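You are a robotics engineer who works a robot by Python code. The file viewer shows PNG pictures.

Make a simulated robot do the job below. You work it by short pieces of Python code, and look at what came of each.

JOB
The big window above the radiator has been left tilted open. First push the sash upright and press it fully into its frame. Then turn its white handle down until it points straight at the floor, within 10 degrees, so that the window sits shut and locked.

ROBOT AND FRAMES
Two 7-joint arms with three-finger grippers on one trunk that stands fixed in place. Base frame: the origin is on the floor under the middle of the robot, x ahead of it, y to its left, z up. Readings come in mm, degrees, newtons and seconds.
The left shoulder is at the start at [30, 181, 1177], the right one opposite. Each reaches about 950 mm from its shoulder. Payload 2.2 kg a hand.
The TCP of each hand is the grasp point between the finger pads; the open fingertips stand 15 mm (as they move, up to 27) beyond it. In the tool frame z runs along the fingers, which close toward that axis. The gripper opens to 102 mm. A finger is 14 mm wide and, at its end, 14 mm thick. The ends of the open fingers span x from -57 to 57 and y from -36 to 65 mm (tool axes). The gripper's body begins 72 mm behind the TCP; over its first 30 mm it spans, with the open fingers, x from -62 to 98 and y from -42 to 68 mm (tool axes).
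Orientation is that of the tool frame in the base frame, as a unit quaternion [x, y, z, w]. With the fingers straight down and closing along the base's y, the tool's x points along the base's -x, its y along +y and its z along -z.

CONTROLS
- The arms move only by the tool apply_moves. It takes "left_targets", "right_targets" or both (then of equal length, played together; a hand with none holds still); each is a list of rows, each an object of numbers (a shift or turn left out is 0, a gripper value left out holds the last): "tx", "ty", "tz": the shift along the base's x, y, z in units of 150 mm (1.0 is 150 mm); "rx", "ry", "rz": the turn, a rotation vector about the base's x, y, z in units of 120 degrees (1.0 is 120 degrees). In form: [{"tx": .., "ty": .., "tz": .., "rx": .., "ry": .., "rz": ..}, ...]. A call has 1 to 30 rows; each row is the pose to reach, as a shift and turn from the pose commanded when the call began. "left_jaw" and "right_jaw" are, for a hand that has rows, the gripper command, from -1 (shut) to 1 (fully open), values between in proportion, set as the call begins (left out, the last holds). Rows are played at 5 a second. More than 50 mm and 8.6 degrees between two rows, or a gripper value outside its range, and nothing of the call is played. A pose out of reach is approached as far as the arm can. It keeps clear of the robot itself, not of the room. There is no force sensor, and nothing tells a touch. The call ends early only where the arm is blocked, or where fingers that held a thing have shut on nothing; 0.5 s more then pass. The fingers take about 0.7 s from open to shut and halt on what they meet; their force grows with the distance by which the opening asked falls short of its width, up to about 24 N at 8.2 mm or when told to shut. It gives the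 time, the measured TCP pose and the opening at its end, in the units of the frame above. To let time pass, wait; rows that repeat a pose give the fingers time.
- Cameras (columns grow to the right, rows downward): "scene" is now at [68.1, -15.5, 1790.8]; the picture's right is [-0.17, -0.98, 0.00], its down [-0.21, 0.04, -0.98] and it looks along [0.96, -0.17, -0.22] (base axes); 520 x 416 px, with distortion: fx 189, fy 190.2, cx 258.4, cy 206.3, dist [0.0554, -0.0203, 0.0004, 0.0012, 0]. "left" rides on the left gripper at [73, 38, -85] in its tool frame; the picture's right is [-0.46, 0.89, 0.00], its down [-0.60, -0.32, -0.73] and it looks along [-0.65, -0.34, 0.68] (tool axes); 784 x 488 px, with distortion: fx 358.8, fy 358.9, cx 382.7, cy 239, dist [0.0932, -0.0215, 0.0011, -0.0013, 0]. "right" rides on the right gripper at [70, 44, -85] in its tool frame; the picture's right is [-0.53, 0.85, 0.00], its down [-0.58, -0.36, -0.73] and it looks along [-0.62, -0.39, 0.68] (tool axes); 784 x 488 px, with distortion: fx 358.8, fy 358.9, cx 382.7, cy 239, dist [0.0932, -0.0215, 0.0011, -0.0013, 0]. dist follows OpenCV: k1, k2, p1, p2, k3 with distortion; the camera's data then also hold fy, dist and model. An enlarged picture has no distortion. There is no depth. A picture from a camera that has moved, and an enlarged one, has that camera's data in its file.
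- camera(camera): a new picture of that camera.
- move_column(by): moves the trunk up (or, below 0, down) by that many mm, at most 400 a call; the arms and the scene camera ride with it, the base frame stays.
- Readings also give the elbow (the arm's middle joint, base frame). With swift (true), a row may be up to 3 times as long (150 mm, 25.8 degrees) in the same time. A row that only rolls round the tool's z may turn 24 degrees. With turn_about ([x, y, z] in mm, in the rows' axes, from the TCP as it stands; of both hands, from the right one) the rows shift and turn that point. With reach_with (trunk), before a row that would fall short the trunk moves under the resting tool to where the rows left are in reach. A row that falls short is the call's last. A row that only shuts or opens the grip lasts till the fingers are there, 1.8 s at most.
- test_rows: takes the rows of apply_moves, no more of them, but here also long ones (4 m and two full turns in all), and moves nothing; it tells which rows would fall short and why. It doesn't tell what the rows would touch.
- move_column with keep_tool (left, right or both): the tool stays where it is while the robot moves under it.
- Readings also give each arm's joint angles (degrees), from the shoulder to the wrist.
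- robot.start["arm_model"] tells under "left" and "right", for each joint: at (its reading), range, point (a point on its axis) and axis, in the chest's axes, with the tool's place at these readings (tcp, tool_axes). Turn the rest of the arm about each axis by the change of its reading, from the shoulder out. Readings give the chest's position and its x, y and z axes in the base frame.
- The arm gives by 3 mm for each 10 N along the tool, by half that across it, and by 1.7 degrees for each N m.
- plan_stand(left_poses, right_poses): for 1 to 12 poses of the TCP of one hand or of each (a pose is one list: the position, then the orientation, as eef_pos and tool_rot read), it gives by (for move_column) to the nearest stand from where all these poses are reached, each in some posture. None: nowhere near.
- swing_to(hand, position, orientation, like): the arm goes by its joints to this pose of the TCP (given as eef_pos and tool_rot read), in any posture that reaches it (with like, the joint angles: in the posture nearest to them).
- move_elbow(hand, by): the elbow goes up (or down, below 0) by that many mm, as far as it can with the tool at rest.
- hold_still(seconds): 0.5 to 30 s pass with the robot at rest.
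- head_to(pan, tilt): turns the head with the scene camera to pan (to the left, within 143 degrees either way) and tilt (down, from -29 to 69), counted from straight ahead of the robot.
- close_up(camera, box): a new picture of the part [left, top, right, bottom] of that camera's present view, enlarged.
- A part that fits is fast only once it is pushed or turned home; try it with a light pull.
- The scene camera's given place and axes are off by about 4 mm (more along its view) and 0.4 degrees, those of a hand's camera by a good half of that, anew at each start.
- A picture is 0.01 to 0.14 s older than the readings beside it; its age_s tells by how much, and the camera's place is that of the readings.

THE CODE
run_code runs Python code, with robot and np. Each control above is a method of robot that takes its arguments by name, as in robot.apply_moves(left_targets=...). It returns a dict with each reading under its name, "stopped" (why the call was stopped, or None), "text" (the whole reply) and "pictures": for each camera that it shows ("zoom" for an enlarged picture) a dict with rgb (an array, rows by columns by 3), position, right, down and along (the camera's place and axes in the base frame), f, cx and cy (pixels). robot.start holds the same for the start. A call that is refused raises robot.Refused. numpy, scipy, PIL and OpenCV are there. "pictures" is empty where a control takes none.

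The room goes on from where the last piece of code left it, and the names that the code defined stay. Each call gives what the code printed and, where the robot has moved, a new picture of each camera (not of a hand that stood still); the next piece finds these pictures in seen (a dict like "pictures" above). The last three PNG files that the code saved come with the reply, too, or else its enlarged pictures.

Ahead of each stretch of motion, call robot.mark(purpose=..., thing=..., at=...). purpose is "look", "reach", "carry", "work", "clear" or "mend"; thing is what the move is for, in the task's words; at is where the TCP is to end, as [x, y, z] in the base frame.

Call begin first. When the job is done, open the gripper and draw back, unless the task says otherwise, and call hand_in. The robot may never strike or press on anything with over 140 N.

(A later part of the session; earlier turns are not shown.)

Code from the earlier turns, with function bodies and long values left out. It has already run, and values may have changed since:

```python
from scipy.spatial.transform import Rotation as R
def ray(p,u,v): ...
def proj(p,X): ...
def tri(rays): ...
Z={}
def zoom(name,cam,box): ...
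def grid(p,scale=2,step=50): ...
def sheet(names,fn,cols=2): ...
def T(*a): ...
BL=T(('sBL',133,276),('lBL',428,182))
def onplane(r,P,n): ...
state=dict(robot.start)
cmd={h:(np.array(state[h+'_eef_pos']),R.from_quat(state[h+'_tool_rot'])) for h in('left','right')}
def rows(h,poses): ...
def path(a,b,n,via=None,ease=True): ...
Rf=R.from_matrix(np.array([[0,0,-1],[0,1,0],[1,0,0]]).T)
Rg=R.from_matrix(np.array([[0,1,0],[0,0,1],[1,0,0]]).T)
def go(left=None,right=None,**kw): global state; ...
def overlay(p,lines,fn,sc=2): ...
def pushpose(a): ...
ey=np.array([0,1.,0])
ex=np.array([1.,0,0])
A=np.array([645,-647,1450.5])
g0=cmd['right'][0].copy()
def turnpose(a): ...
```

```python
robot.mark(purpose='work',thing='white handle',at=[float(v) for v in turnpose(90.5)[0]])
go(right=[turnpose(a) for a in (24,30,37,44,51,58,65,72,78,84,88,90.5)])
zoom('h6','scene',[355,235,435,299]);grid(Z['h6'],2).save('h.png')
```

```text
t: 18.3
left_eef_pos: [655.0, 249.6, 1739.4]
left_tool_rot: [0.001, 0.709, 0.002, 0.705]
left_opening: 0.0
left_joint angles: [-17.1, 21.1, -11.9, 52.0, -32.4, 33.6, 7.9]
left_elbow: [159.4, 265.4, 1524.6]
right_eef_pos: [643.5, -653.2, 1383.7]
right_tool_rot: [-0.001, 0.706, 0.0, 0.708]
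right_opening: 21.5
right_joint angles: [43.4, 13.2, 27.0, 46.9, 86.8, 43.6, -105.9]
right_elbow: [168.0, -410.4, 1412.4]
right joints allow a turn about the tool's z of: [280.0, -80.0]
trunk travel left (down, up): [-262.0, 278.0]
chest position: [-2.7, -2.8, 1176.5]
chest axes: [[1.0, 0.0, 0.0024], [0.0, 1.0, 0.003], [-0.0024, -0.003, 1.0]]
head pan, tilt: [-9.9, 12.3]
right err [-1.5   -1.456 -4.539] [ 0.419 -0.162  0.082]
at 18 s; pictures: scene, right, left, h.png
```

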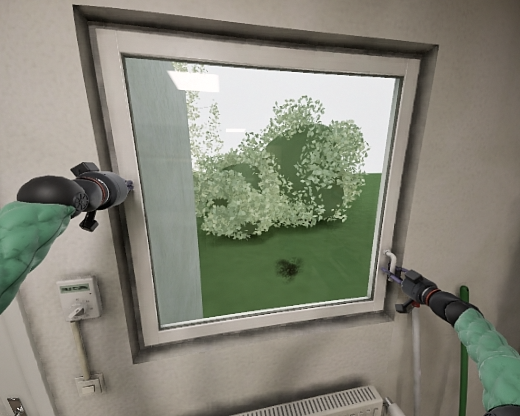

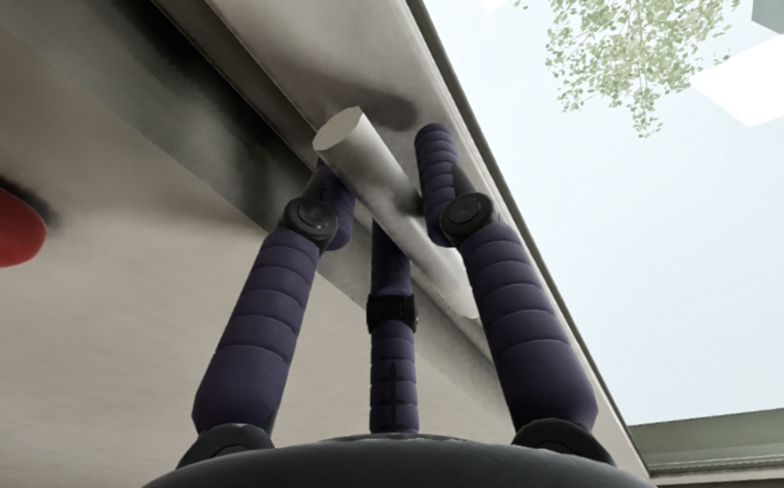

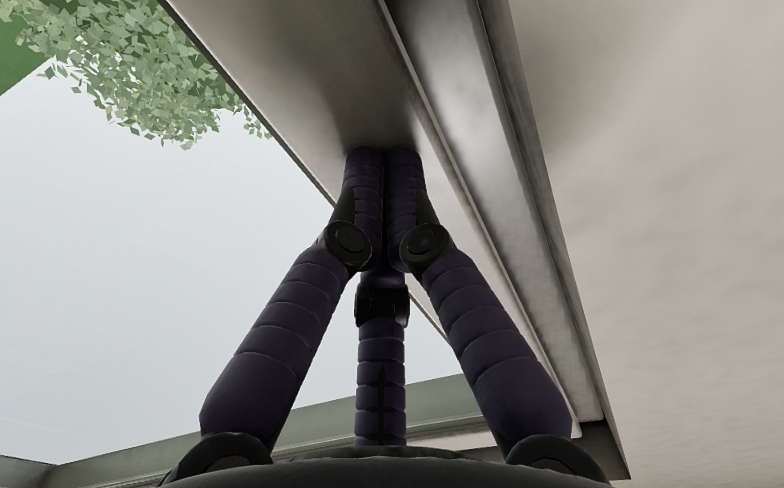

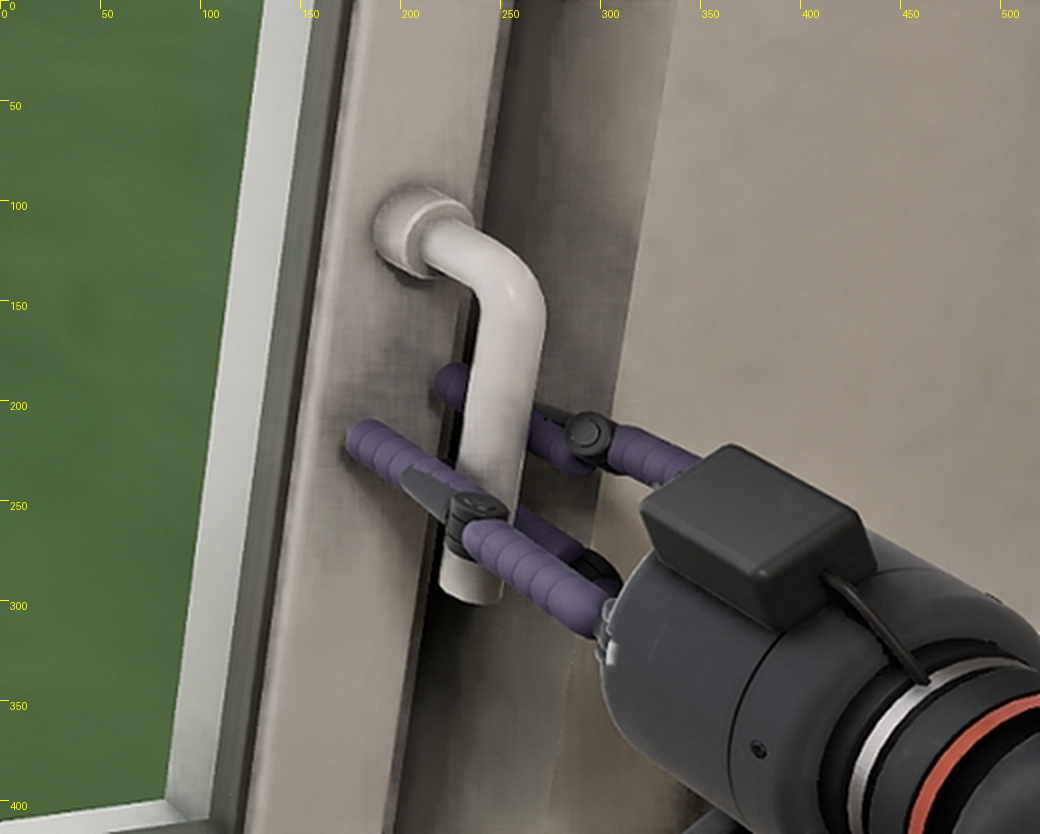

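```python
a=onplane(ray(Z['h6'],255,170),ex*641,ex);b=onplane(ray(Z['h6'],236,290),ex*641,ex);print(a,b,np.degrees(np.arctan2((b-a)[1],-(b-a)[2])))
robot.mark(purpose='clear',thing='white handle',at=[505,-645,1390])
go(right=[cmd['right']]*2,right_jaw=0.1)
assert state['right_opening']>45
pr=path(cmd['right'],([505,-645,1390],Rf),9,via=[575,-652,1388])
pl=path(cmd['left'],([520,251,1715],Rf),9,via=[610,251,1738])
go(left=pl,right=pr)
zoom('sTL7','scene',[65,0,145,64]);zoom('sTR7','scene',[380,30,460,94]);zoom('sBL7','scene',[125,305,205,369]);zoom('sBR7','scene',[340,275,420,339])
sheet(['sTL7','sTR7','sBL7','sBR7'],'a.png')
zoom('h7','scene',[355,235,435,299]);grid(Z['h7'],2).save('h.png')
```

```text
[ 641.    -647.597 1428.34 ] [ 641.    -647.507 1349.717] 0.0655413415596492
t: 19.6
left_eef_pos: [655.0, 249.6, 1739.4]
left_tool_rot: [0.001, 0.709, 0.002, 0.706]
left_opening: 0.0
left_joint angles: [-17.3, 21.3, -11.9, 51.8, -32.8, 33.6, 8.1]
left_elbow: [161.9, 262.8, 1526.1]
right_eef_pos: [643.3, -650.6, 1390.2]
right_tool_rot: [-0.004, 0.705, -0.004, 0.709]
right_opening: 53.9
right_joint angles: [43.3, 13.3, 26.6, 46.6, 86.4, 43.5, -105.7]
right_elbow: [168.0, -410.4, 1412.4]
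right joints allow a turn about the tool's z of: [280.0, -80.0]
trunk travel left (down, up): [-262.0, 278.0]
chest position: [-4.3, -2.9, 1176.6]
chest axes: [[1.0, 0.0001, 0.0033], [-0.0001, 1.0, 0.0015], [-0.0033, -0.0015, 1.0]]
head pan, tilt: [-9.9, 12.3]
right err [-1.7    1.144  1.961] [-0.148 -0.324  0.001]
t: 23.1
left_eef_pos: [517.5, 250.1, 1717.1]
left_tool_rot: [0.001, 0.707, 0.002, 0.707]
left_opening: 0.0
left_joint angles: [-25.2, -6.1, -7.7, 83.5, -53.9, 32.0, 29.0]
left_elbow: [4.9, 322.0, 1526.5]
right_eef_pos: [501.5, -645.7, 1390.3]
right_tool_rot: [0.0, 0.706, 0.0, 0.708]
right_opening: 53.9
right_joint angles: [56.2, -8.3, 33.2, 67.7, 92.0, 56.3, -113.4]
right_elbow: [75.3, -365.7, 1470.4]
left joints allow a turn about the tool's z of: [200.0, -140.0]
right joints allow a turn about the tool's z of: [290.0, -80.0]
trunk travel left (down, up): [-262.0, 278.0]
chest position: [1.6, -1.2, 1175.6]
chest axes: [[1.0, 0.0, -0.0017], [0.0, 1.0, 0.0009], [0.0017, -0.0009, 1.0]]
head pan, tilt: [-9.9, 12.3]
left err [-2.5 -0.9  2.1] [0.243 0.    0.081]
right err [-3.5 -0.7  0.3] [ 0.    -0.162  0.   ]
a.png 520 417 [(520, 417), (520, 417), (520, 417), (520, 417)]
at 23 s; pictures: scene, right, left, a.png, h.png
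```

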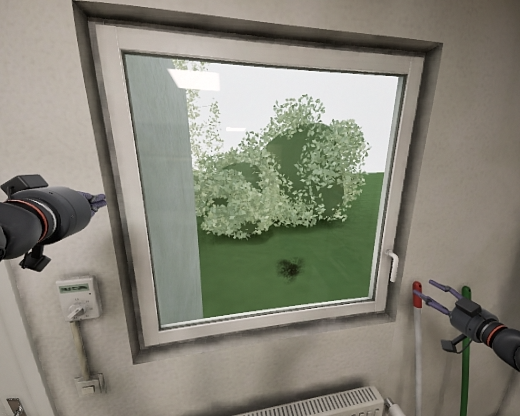

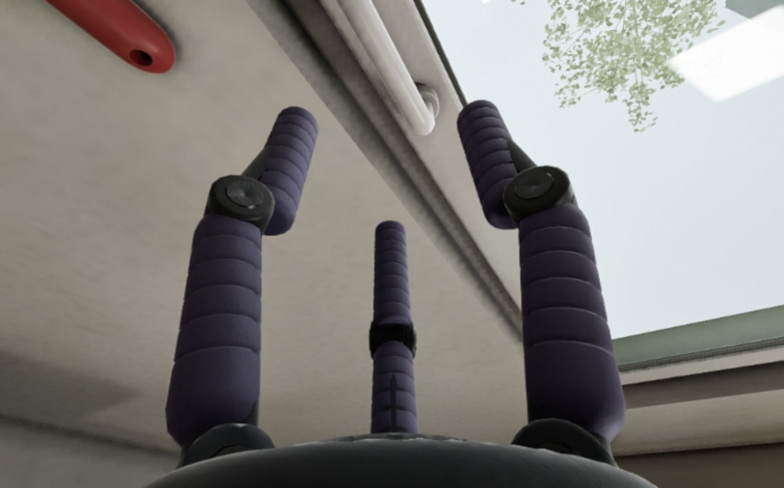

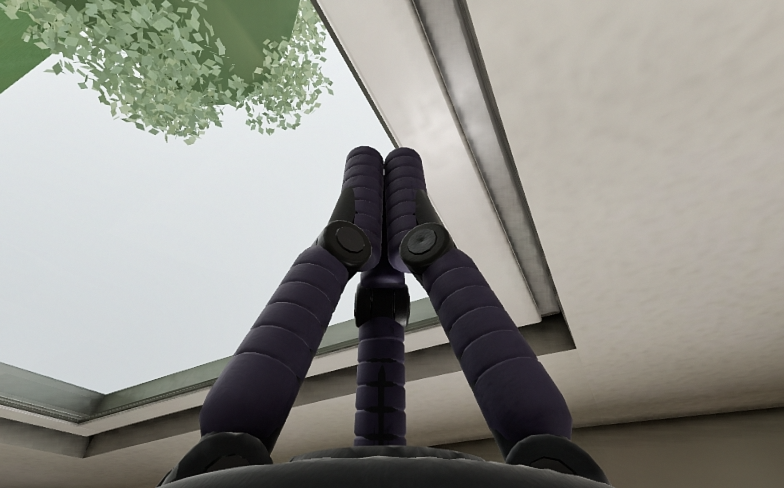

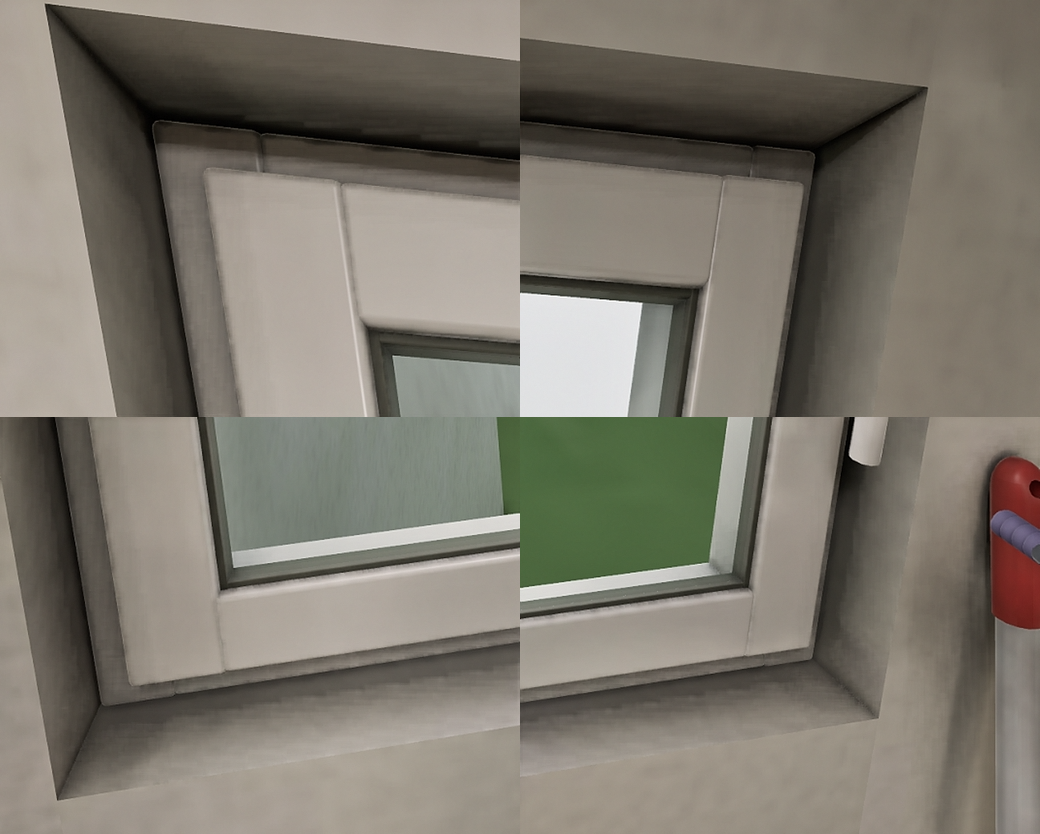

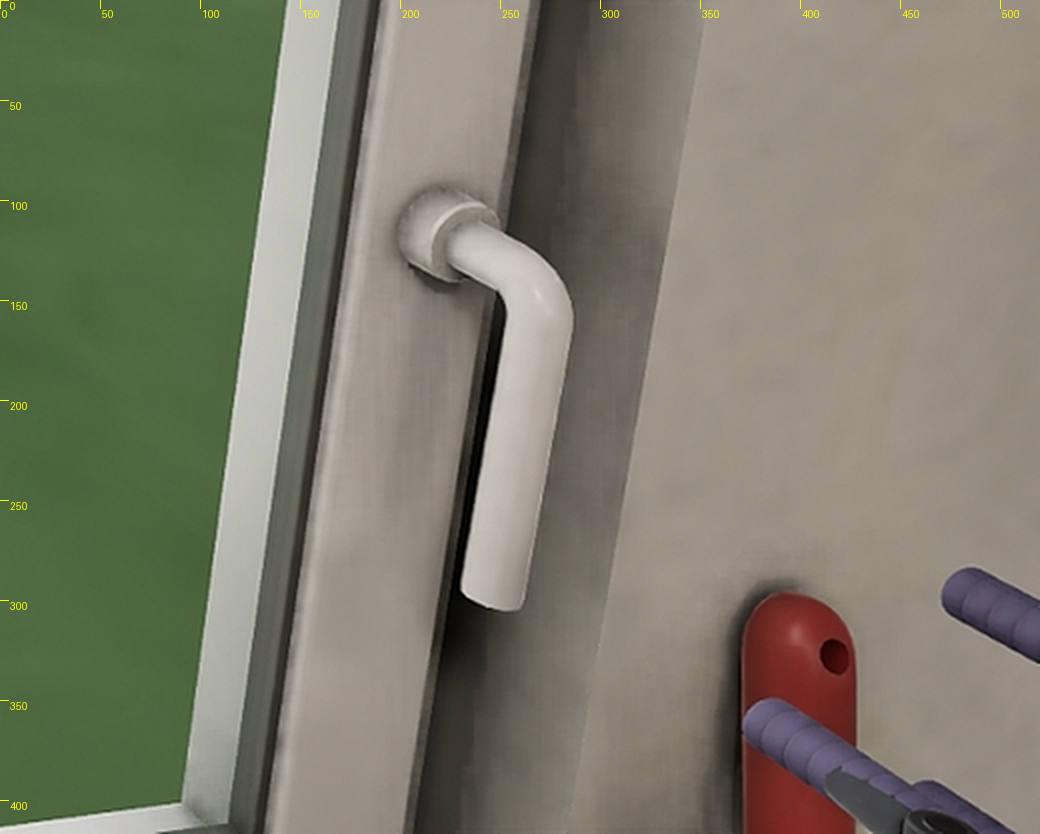

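```python
a=onplane(ray(Z['h7'],268,172),ex*641,ex);b=onplane(ray(Z['h7'],247,294),ex*641,ex);print('handle off vertical',np.degrees(np.arctan2((b-a)[1],-(b-a)[2])))
print('sash top/bottom',onplane(ray(Z['sTL7'],204,168),BL,ey),onplane(ray(Z['sBL7'],130,685-417),BL,ey))
robot.mark(purpose='clear',thing='window sash',at=[490,251,1700])
go(left=path(cmd['left'],([490,251,1700],Rf),4),right=path(cmd['right'],([480,-635,1390],Rf),4),left_jaw=1,right_jaw=1);
```

```text
handle off vertical 0.38649688087477835
sash top/bottom [ 682.806  276.557 2116.726] [ 683.825  276.557 1171.732]
t: 25.3
left_eef_pos: [488.1, 249.4, 1701.4]
left_tool_rot: [-0.001, 0.708, 0.001, 0.706]
left_opening: 99.6
left_joint angles: [-26.8, -11.8, -6.6, 89.9, -58.3, 32.3, 33.8]
left_elbow: [-22.3, 334.6, 1518.9]
right_eef_pos: [476.9, -634.9, 1390.3]
right_tool_rot: [0.001, 0.707, 0.0, 0.707]
right_opening: 100.1
right_joint angles: [58.3, -12.6, 34.7, 71.5, 92.3, 58.4, -114.2]
right_elbow: [64.1, -349.0, 1479.4]
left joints allow a turn about the tool's z of: [200.0, -140.0]
right joints allow a turn about the tool's z of: [290.0, -60.0]
trunk travel left (down, up): [-262.0, 278.0]
chest position: [1.4, -1.1, 1175.6]
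chest axes: [[1.0, 0.0, -0.0015], [0.0, 1.0, 0.0008], [0.0015, -0.0008, 1.0]]
head pan, tilt: [-9.9, 12.3]
left err [-1.9 -1.6  1.4] [0.    0.162 0.162]
right err [-3.1  0.1  0.3] [ 0.081  0.    -0.081]
at 25 s; pictures: scene, right, left
```

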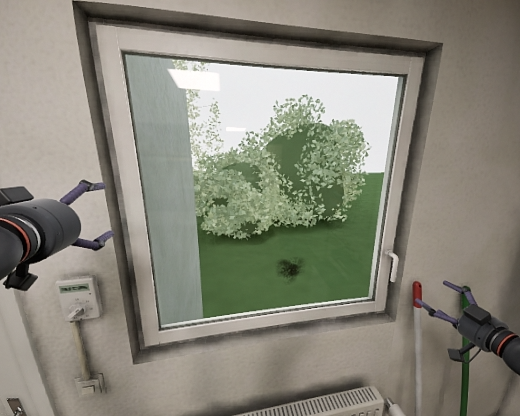

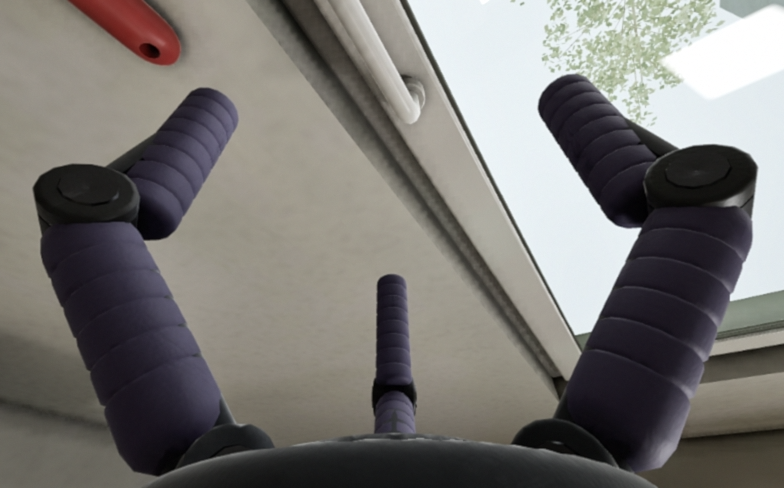

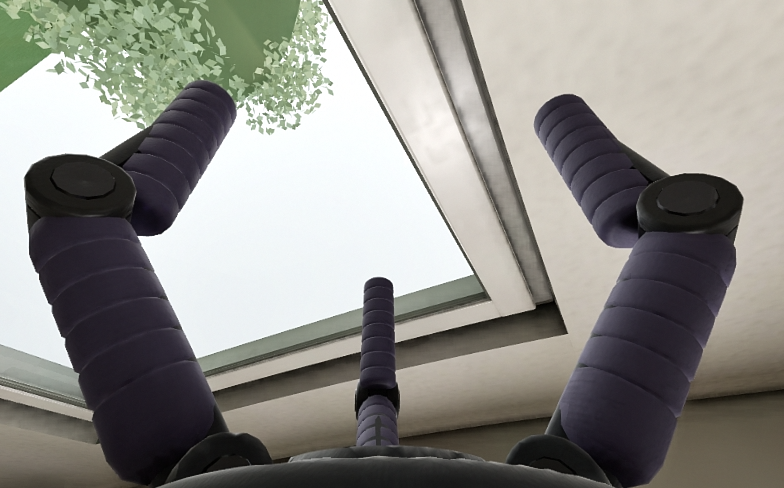

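Request:
hand_in()

```text
Handed in.
```

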